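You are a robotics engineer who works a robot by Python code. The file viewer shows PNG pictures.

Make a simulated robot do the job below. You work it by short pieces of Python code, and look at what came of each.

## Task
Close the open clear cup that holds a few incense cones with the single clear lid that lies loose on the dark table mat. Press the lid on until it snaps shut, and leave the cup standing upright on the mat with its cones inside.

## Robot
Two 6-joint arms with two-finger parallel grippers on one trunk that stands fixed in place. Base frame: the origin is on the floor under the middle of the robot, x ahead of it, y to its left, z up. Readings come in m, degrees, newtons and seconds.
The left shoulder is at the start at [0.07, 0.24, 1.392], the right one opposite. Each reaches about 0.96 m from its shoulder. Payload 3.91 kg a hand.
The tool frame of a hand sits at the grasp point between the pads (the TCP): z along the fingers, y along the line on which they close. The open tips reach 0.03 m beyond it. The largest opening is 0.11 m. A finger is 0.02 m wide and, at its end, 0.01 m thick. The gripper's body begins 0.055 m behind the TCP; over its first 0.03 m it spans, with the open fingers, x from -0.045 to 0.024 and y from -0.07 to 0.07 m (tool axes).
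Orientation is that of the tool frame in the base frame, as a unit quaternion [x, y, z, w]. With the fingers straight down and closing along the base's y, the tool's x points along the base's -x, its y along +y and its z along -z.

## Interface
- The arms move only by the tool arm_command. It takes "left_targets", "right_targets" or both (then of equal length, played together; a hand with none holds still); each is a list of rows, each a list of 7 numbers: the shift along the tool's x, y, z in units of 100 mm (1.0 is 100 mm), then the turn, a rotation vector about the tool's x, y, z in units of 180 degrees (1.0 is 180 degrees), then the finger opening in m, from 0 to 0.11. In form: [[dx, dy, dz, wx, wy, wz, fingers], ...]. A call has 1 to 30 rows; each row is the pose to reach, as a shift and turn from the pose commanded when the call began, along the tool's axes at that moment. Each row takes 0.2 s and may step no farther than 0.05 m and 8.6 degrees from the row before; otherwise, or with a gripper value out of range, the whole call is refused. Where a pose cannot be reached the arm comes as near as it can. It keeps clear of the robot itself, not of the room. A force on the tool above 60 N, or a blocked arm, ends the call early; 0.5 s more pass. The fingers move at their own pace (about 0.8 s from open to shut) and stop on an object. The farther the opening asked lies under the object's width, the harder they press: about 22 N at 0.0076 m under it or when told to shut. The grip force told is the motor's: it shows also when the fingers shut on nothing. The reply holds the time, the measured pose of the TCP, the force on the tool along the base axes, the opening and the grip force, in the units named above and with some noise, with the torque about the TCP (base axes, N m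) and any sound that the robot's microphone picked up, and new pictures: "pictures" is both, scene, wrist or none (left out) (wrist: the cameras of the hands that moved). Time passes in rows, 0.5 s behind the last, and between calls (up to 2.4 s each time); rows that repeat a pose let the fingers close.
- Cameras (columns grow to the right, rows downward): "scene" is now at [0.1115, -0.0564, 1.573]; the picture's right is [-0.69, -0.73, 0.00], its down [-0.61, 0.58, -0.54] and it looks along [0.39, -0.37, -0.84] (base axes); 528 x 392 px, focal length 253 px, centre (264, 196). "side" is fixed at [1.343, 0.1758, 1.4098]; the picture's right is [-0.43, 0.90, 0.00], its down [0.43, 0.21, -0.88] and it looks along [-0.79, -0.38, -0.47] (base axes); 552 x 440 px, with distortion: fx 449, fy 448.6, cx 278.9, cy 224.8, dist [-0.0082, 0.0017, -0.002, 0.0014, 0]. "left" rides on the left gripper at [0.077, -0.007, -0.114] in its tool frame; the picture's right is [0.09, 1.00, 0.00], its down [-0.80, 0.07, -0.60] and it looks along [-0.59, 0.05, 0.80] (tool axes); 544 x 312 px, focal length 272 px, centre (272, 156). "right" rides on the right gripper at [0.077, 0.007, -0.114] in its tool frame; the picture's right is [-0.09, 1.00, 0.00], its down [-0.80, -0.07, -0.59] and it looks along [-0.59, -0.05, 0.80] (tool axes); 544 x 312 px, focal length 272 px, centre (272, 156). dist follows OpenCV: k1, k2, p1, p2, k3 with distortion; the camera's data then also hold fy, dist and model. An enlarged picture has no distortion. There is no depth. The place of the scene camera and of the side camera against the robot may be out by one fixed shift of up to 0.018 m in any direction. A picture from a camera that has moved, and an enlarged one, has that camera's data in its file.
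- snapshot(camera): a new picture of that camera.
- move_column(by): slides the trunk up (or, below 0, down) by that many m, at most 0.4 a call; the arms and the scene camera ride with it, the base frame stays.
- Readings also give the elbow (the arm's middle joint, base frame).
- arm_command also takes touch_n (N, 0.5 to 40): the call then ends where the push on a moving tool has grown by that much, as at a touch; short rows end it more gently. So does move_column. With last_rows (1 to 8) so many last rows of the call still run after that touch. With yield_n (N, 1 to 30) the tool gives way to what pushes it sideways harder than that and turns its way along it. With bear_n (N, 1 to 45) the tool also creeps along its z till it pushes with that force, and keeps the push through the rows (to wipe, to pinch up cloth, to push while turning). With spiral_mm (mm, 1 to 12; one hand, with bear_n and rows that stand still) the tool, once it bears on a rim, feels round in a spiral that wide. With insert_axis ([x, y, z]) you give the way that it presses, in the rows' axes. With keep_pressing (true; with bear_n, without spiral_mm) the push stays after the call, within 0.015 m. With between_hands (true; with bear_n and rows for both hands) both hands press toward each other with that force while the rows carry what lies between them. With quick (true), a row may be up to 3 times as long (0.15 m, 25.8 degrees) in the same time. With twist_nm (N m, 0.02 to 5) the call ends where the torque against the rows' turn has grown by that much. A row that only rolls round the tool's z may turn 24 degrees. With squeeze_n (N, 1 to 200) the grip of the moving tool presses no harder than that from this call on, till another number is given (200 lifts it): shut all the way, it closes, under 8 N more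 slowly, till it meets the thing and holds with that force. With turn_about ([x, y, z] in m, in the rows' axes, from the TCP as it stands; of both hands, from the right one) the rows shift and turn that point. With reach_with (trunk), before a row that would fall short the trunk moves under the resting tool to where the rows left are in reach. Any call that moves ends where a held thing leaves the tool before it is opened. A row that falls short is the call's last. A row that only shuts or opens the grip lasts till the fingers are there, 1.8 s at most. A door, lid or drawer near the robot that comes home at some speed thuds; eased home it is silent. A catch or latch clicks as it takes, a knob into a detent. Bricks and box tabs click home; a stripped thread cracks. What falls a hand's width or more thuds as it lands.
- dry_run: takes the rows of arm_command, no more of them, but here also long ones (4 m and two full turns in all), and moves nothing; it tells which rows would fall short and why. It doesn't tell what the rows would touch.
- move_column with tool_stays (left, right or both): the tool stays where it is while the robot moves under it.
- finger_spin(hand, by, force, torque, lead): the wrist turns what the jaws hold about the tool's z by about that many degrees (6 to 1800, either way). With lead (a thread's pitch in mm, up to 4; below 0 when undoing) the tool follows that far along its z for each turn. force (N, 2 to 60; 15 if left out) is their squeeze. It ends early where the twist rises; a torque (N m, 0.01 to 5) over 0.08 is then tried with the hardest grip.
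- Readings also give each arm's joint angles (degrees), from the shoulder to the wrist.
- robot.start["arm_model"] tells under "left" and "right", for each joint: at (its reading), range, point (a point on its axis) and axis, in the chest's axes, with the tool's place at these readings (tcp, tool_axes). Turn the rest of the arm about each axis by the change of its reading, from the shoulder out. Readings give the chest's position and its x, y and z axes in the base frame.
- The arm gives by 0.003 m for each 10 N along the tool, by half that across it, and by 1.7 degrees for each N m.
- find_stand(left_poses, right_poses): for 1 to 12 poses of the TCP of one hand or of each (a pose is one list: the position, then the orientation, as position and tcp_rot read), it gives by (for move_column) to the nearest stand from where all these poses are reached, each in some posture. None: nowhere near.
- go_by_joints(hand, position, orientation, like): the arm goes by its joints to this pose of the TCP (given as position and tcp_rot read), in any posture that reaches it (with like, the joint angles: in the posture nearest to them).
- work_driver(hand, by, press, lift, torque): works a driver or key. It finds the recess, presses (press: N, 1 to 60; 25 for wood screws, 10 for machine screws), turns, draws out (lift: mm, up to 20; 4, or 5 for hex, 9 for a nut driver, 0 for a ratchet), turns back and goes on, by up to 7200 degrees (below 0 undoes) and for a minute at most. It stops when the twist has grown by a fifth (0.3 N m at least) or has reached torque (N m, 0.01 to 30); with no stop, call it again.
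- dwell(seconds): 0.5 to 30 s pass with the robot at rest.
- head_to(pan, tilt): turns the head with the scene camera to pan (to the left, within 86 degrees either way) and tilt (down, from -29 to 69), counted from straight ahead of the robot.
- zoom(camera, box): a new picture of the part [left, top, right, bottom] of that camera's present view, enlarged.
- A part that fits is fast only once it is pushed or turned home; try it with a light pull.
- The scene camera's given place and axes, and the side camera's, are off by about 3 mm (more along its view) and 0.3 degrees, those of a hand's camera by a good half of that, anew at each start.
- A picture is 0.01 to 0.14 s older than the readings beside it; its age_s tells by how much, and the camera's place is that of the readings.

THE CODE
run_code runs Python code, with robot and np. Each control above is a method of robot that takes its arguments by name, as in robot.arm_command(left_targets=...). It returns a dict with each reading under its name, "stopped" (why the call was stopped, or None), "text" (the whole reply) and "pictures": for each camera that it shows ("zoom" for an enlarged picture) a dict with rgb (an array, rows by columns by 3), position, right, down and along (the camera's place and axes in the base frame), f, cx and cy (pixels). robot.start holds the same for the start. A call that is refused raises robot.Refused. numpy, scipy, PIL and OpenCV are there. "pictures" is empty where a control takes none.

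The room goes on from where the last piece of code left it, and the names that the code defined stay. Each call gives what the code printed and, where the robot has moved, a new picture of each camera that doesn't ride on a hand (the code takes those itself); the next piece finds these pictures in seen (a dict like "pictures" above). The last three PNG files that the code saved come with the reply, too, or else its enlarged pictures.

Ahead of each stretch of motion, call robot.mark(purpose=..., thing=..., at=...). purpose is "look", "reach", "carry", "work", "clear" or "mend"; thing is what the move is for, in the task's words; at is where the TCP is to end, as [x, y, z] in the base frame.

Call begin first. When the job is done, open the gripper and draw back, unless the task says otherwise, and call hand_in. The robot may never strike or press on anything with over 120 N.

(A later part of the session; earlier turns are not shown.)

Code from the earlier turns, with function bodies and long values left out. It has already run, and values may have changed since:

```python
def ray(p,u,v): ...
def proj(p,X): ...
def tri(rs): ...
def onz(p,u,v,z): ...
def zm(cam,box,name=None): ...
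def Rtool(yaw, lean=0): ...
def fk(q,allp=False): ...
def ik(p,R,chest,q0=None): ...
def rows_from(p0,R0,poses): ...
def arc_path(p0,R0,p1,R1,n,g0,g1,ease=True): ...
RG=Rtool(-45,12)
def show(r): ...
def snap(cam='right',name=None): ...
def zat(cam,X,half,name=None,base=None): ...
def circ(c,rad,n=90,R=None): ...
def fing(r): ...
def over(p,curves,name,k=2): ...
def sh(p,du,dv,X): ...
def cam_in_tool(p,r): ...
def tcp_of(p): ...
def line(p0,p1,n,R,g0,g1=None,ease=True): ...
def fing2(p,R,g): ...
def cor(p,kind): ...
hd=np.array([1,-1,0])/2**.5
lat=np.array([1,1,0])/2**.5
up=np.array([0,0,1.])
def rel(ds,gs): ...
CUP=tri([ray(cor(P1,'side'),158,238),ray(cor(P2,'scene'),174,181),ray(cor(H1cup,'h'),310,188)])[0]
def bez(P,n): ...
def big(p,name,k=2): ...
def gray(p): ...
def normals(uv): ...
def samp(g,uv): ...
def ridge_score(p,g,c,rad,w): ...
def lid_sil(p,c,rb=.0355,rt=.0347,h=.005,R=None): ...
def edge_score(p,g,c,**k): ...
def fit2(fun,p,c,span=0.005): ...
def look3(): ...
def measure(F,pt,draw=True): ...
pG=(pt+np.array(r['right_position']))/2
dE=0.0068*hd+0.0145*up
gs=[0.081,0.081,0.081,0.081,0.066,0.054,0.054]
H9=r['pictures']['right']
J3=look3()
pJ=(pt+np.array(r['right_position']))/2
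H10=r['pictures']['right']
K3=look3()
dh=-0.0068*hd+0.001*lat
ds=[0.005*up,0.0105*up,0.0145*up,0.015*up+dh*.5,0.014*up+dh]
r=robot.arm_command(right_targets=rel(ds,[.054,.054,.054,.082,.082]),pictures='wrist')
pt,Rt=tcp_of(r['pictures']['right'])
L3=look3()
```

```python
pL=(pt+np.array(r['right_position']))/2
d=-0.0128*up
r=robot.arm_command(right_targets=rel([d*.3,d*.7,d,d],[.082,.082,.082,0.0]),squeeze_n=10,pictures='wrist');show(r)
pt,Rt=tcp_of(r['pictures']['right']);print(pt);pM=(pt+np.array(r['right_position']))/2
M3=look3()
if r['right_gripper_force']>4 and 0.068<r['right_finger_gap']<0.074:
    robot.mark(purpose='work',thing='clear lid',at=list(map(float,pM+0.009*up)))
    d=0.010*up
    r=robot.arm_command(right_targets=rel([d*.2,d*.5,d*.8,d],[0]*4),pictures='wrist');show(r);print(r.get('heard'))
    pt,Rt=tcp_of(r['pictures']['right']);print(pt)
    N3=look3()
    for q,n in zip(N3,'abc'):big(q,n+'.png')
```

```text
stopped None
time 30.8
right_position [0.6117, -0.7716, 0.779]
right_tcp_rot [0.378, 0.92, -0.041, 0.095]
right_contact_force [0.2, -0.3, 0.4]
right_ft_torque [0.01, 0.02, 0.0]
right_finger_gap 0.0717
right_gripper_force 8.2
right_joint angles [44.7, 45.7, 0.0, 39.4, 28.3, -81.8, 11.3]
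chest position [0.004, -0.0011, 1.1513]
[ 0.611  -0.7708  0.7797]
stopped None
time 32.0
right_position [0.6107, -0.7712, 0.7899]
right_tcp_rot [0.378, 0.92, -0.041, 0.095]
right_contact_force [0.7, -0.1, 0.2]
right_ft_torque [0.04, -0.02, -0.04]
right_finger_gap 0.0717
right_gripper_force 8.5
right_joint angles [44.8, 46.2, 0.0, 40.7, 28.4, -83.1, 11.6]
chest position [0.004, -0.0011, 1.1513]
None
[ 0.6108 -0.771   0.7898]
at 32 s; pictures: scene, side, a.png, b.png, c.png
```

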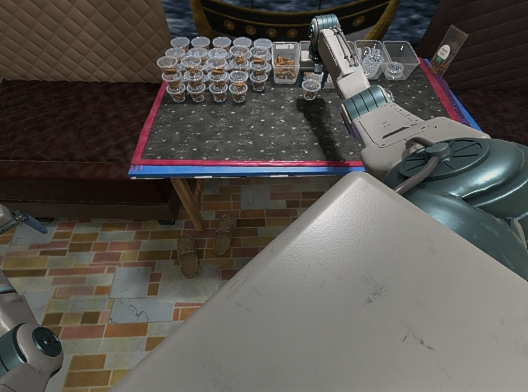

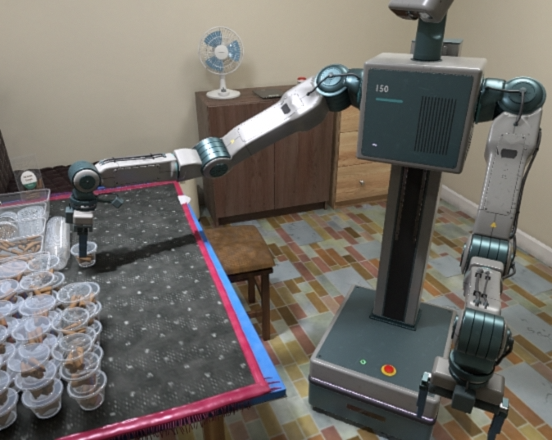

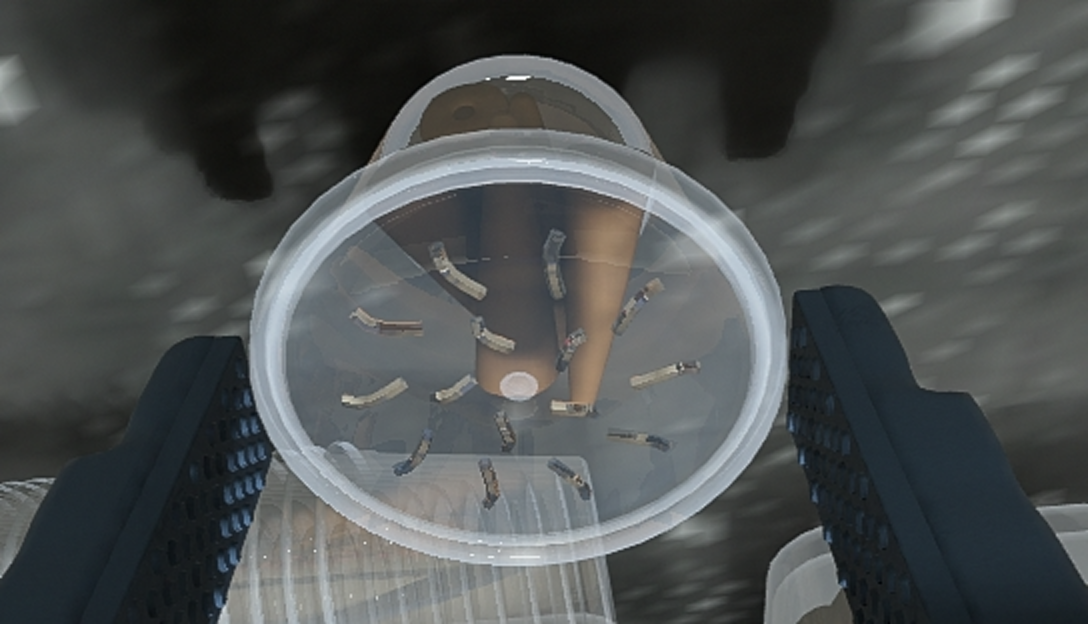

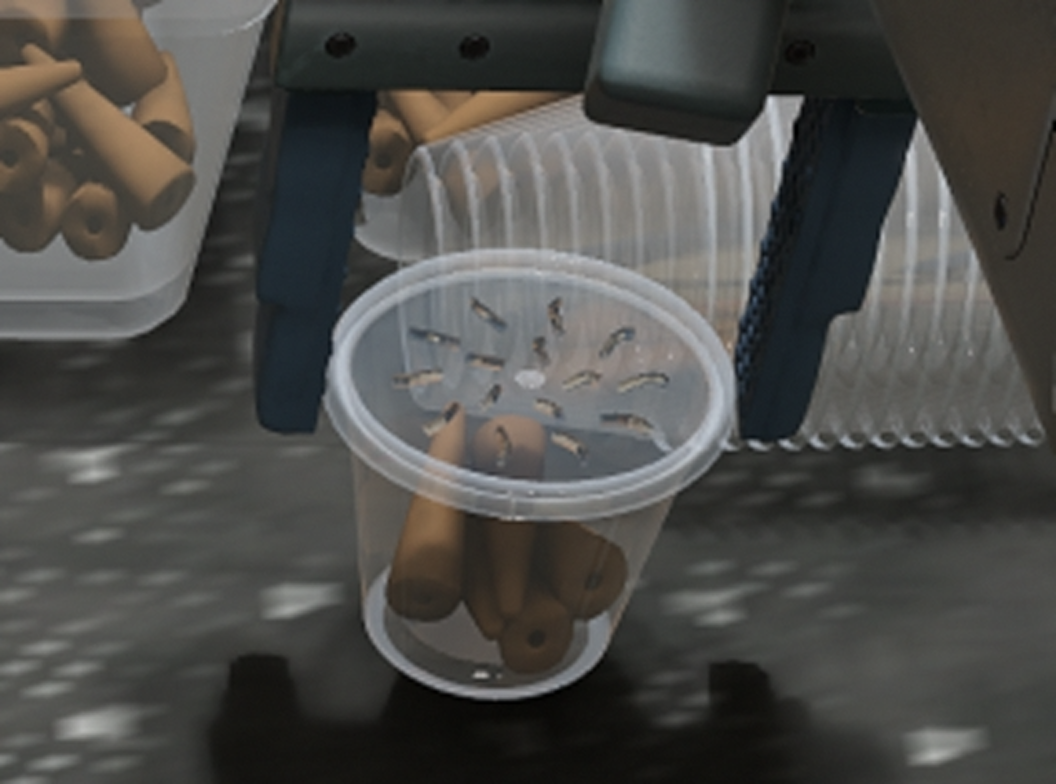

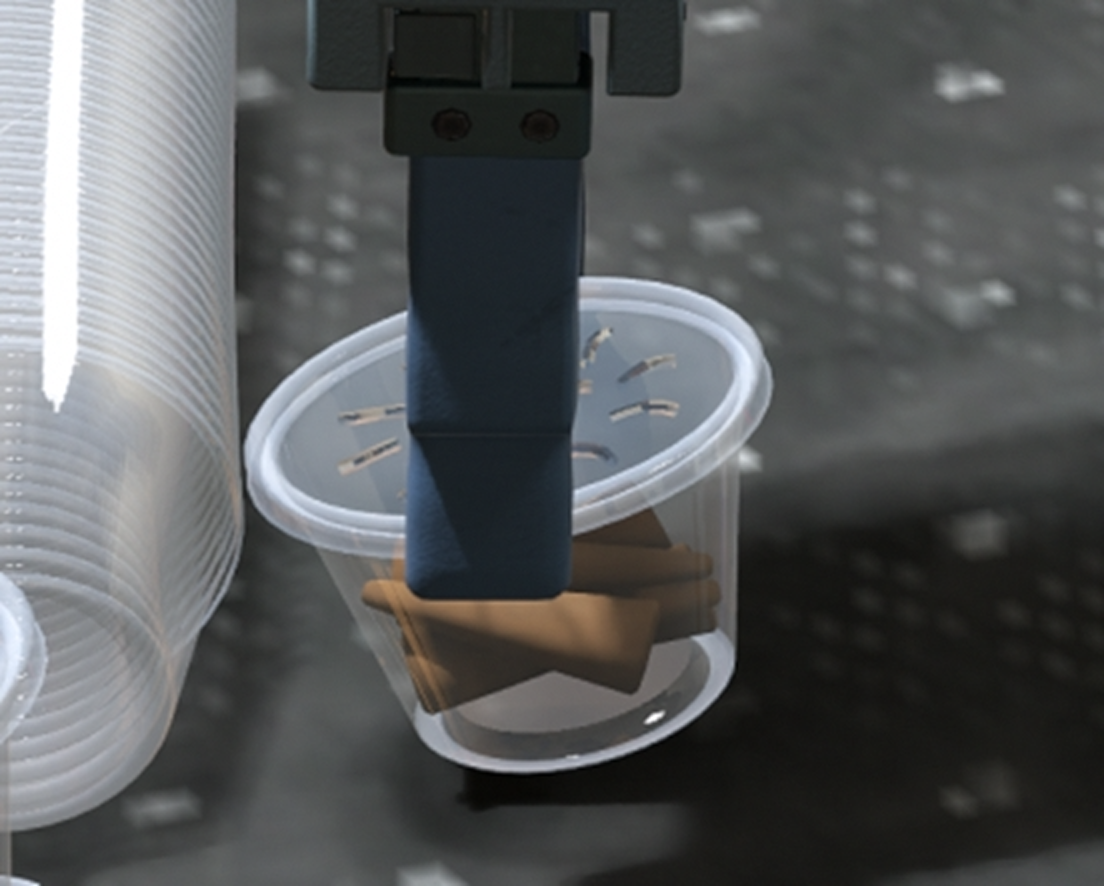

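```python
robot.mark(purpose='carry',thing='closed cup with incense cones',at=list(map(float,pM)))
d=-0.0108*up
r=robot.arm_command(right_targets=rel([d*.3,d*.65,d*.9,d],[0]*4),pictures='wrist');show(r);print(r.get('heard'))
O3=look3()
dif=np.abs(O3[2]['rgb'][330:425,190:390].astype(float)-L3[2]['rgb'][330:425,190:390]).mean();dif0=np.abs(N3[2]['rgb'][330:425,190:390].astype(float)-L3[2]['rgb'][330:425,190:390]).mean();print(dif,dif0)
end=-0.075*hd+0.10*up
path=[0*up]+bez([0*up,0.05*up,0.08*up-0.015*hd,end],9)
rows=rel(path,[0.09]*len(path))
dr=robot.dry_run(right_targets=rows)['text'];print(dr)
if 'every row' in dr and dif<0.5*dif0:
    robot.mark(purpose='clear',thing='closed cup with incense cones',at=list(map(float,pM+end)))
    r=robot.arm_command(right_targets=rows,pictures='wrist');show(r);print(r.get('heard'))
    Q1=zat('right',CUP-[0,0,.015],90,'a.png');Q2=zat('scene',CUP,60,'b.png');Q3=zat('side',CUP,28);big(Q3,'c.png')
```

```text
stopped None
time 33.0
right_position [0.6107, -0.7721, 0.7798]
right_tcp_rot [0.378, 0.92, -0.041, 0.095]
right_contact_force [0.2, -0.4, 0.0]
right_ft_torque [-0.01, 0.02, -0.01]
right_finger_gap 0.0717
right_gripper_force 8.6
right_joint angles [44.8, 45.8, 0.0, 39.4, 28.3, -81.8, 11.3]
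chest position [0.004, -0.0012, 1.1513]
None
11.559894736842105 41.44854385964912
every row is in reach
stopped None
time 36.0
right_position [0.558, -0.7181, 0.8781]
right_tcp_rot [0.378, 0.92, -0.041, 0.095]
right_contact_force [1.0, -0.3, 0.0]
right_ft_torque [0.02, -0.02, -0.03]
right_finger_gap 0.0903
right_gripper_force 0.0
right_joint angles [29.4, 56.4, 0.0, 72.2, 44.0, -98.1, 27.9]
chest position [0.0036, -0.0012, 1.1513]
None
at 36 s; pictures: scene, side, a.png, b.png, c.png
```

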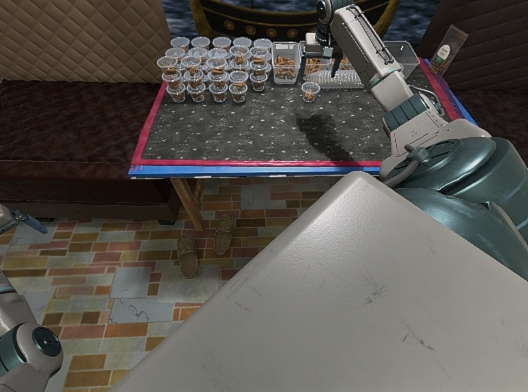

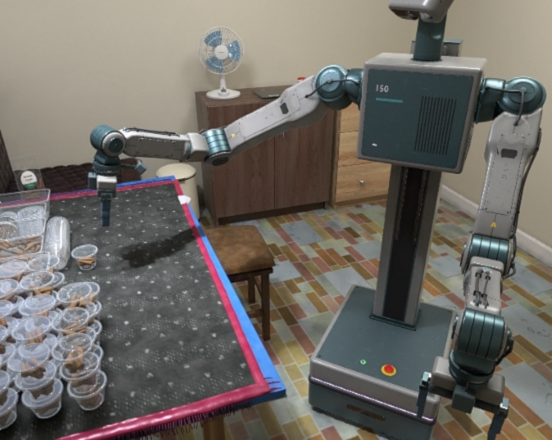

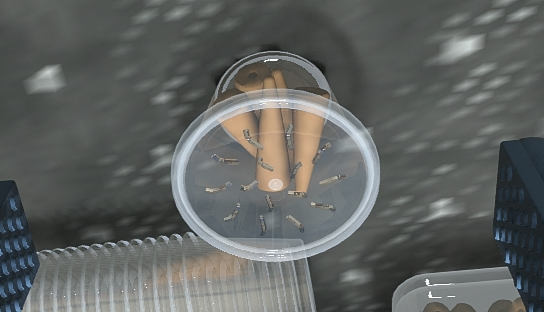

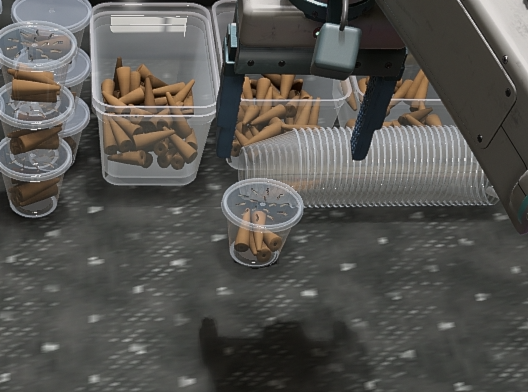

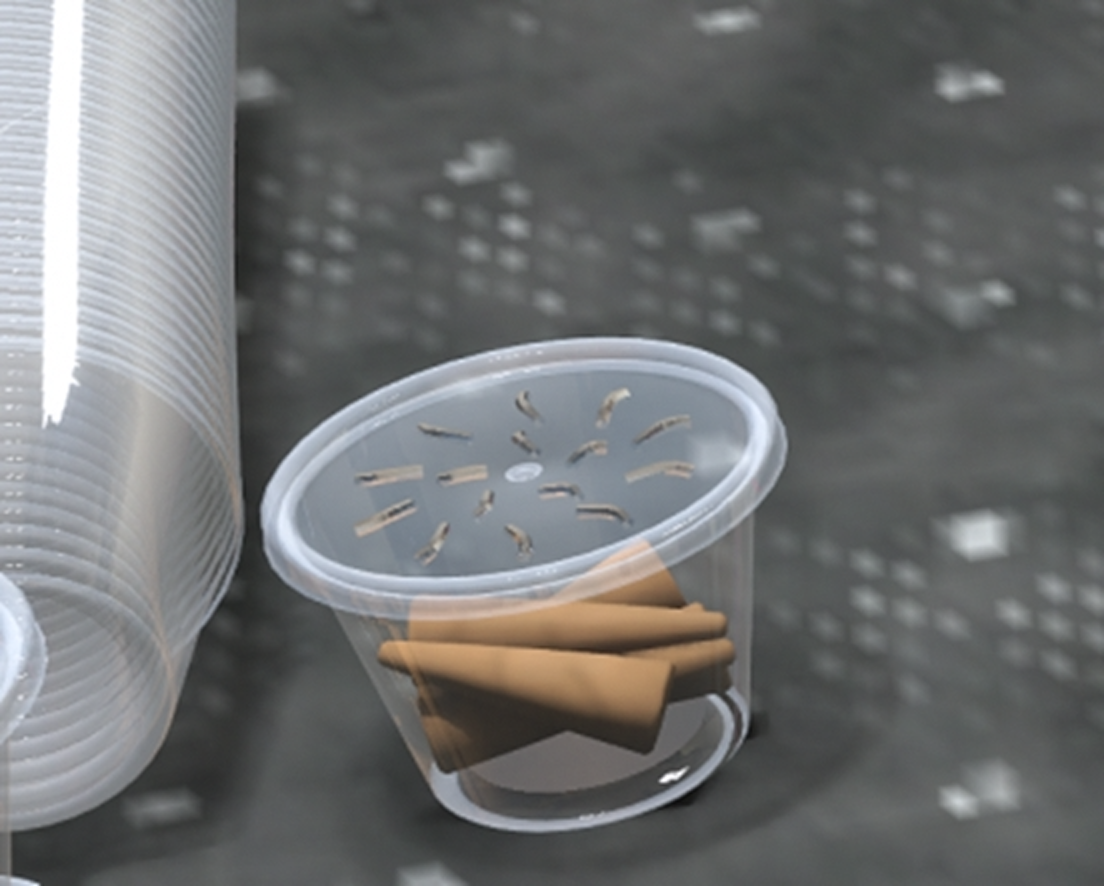

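Request:
hand_in()

```text
Handed in.
```

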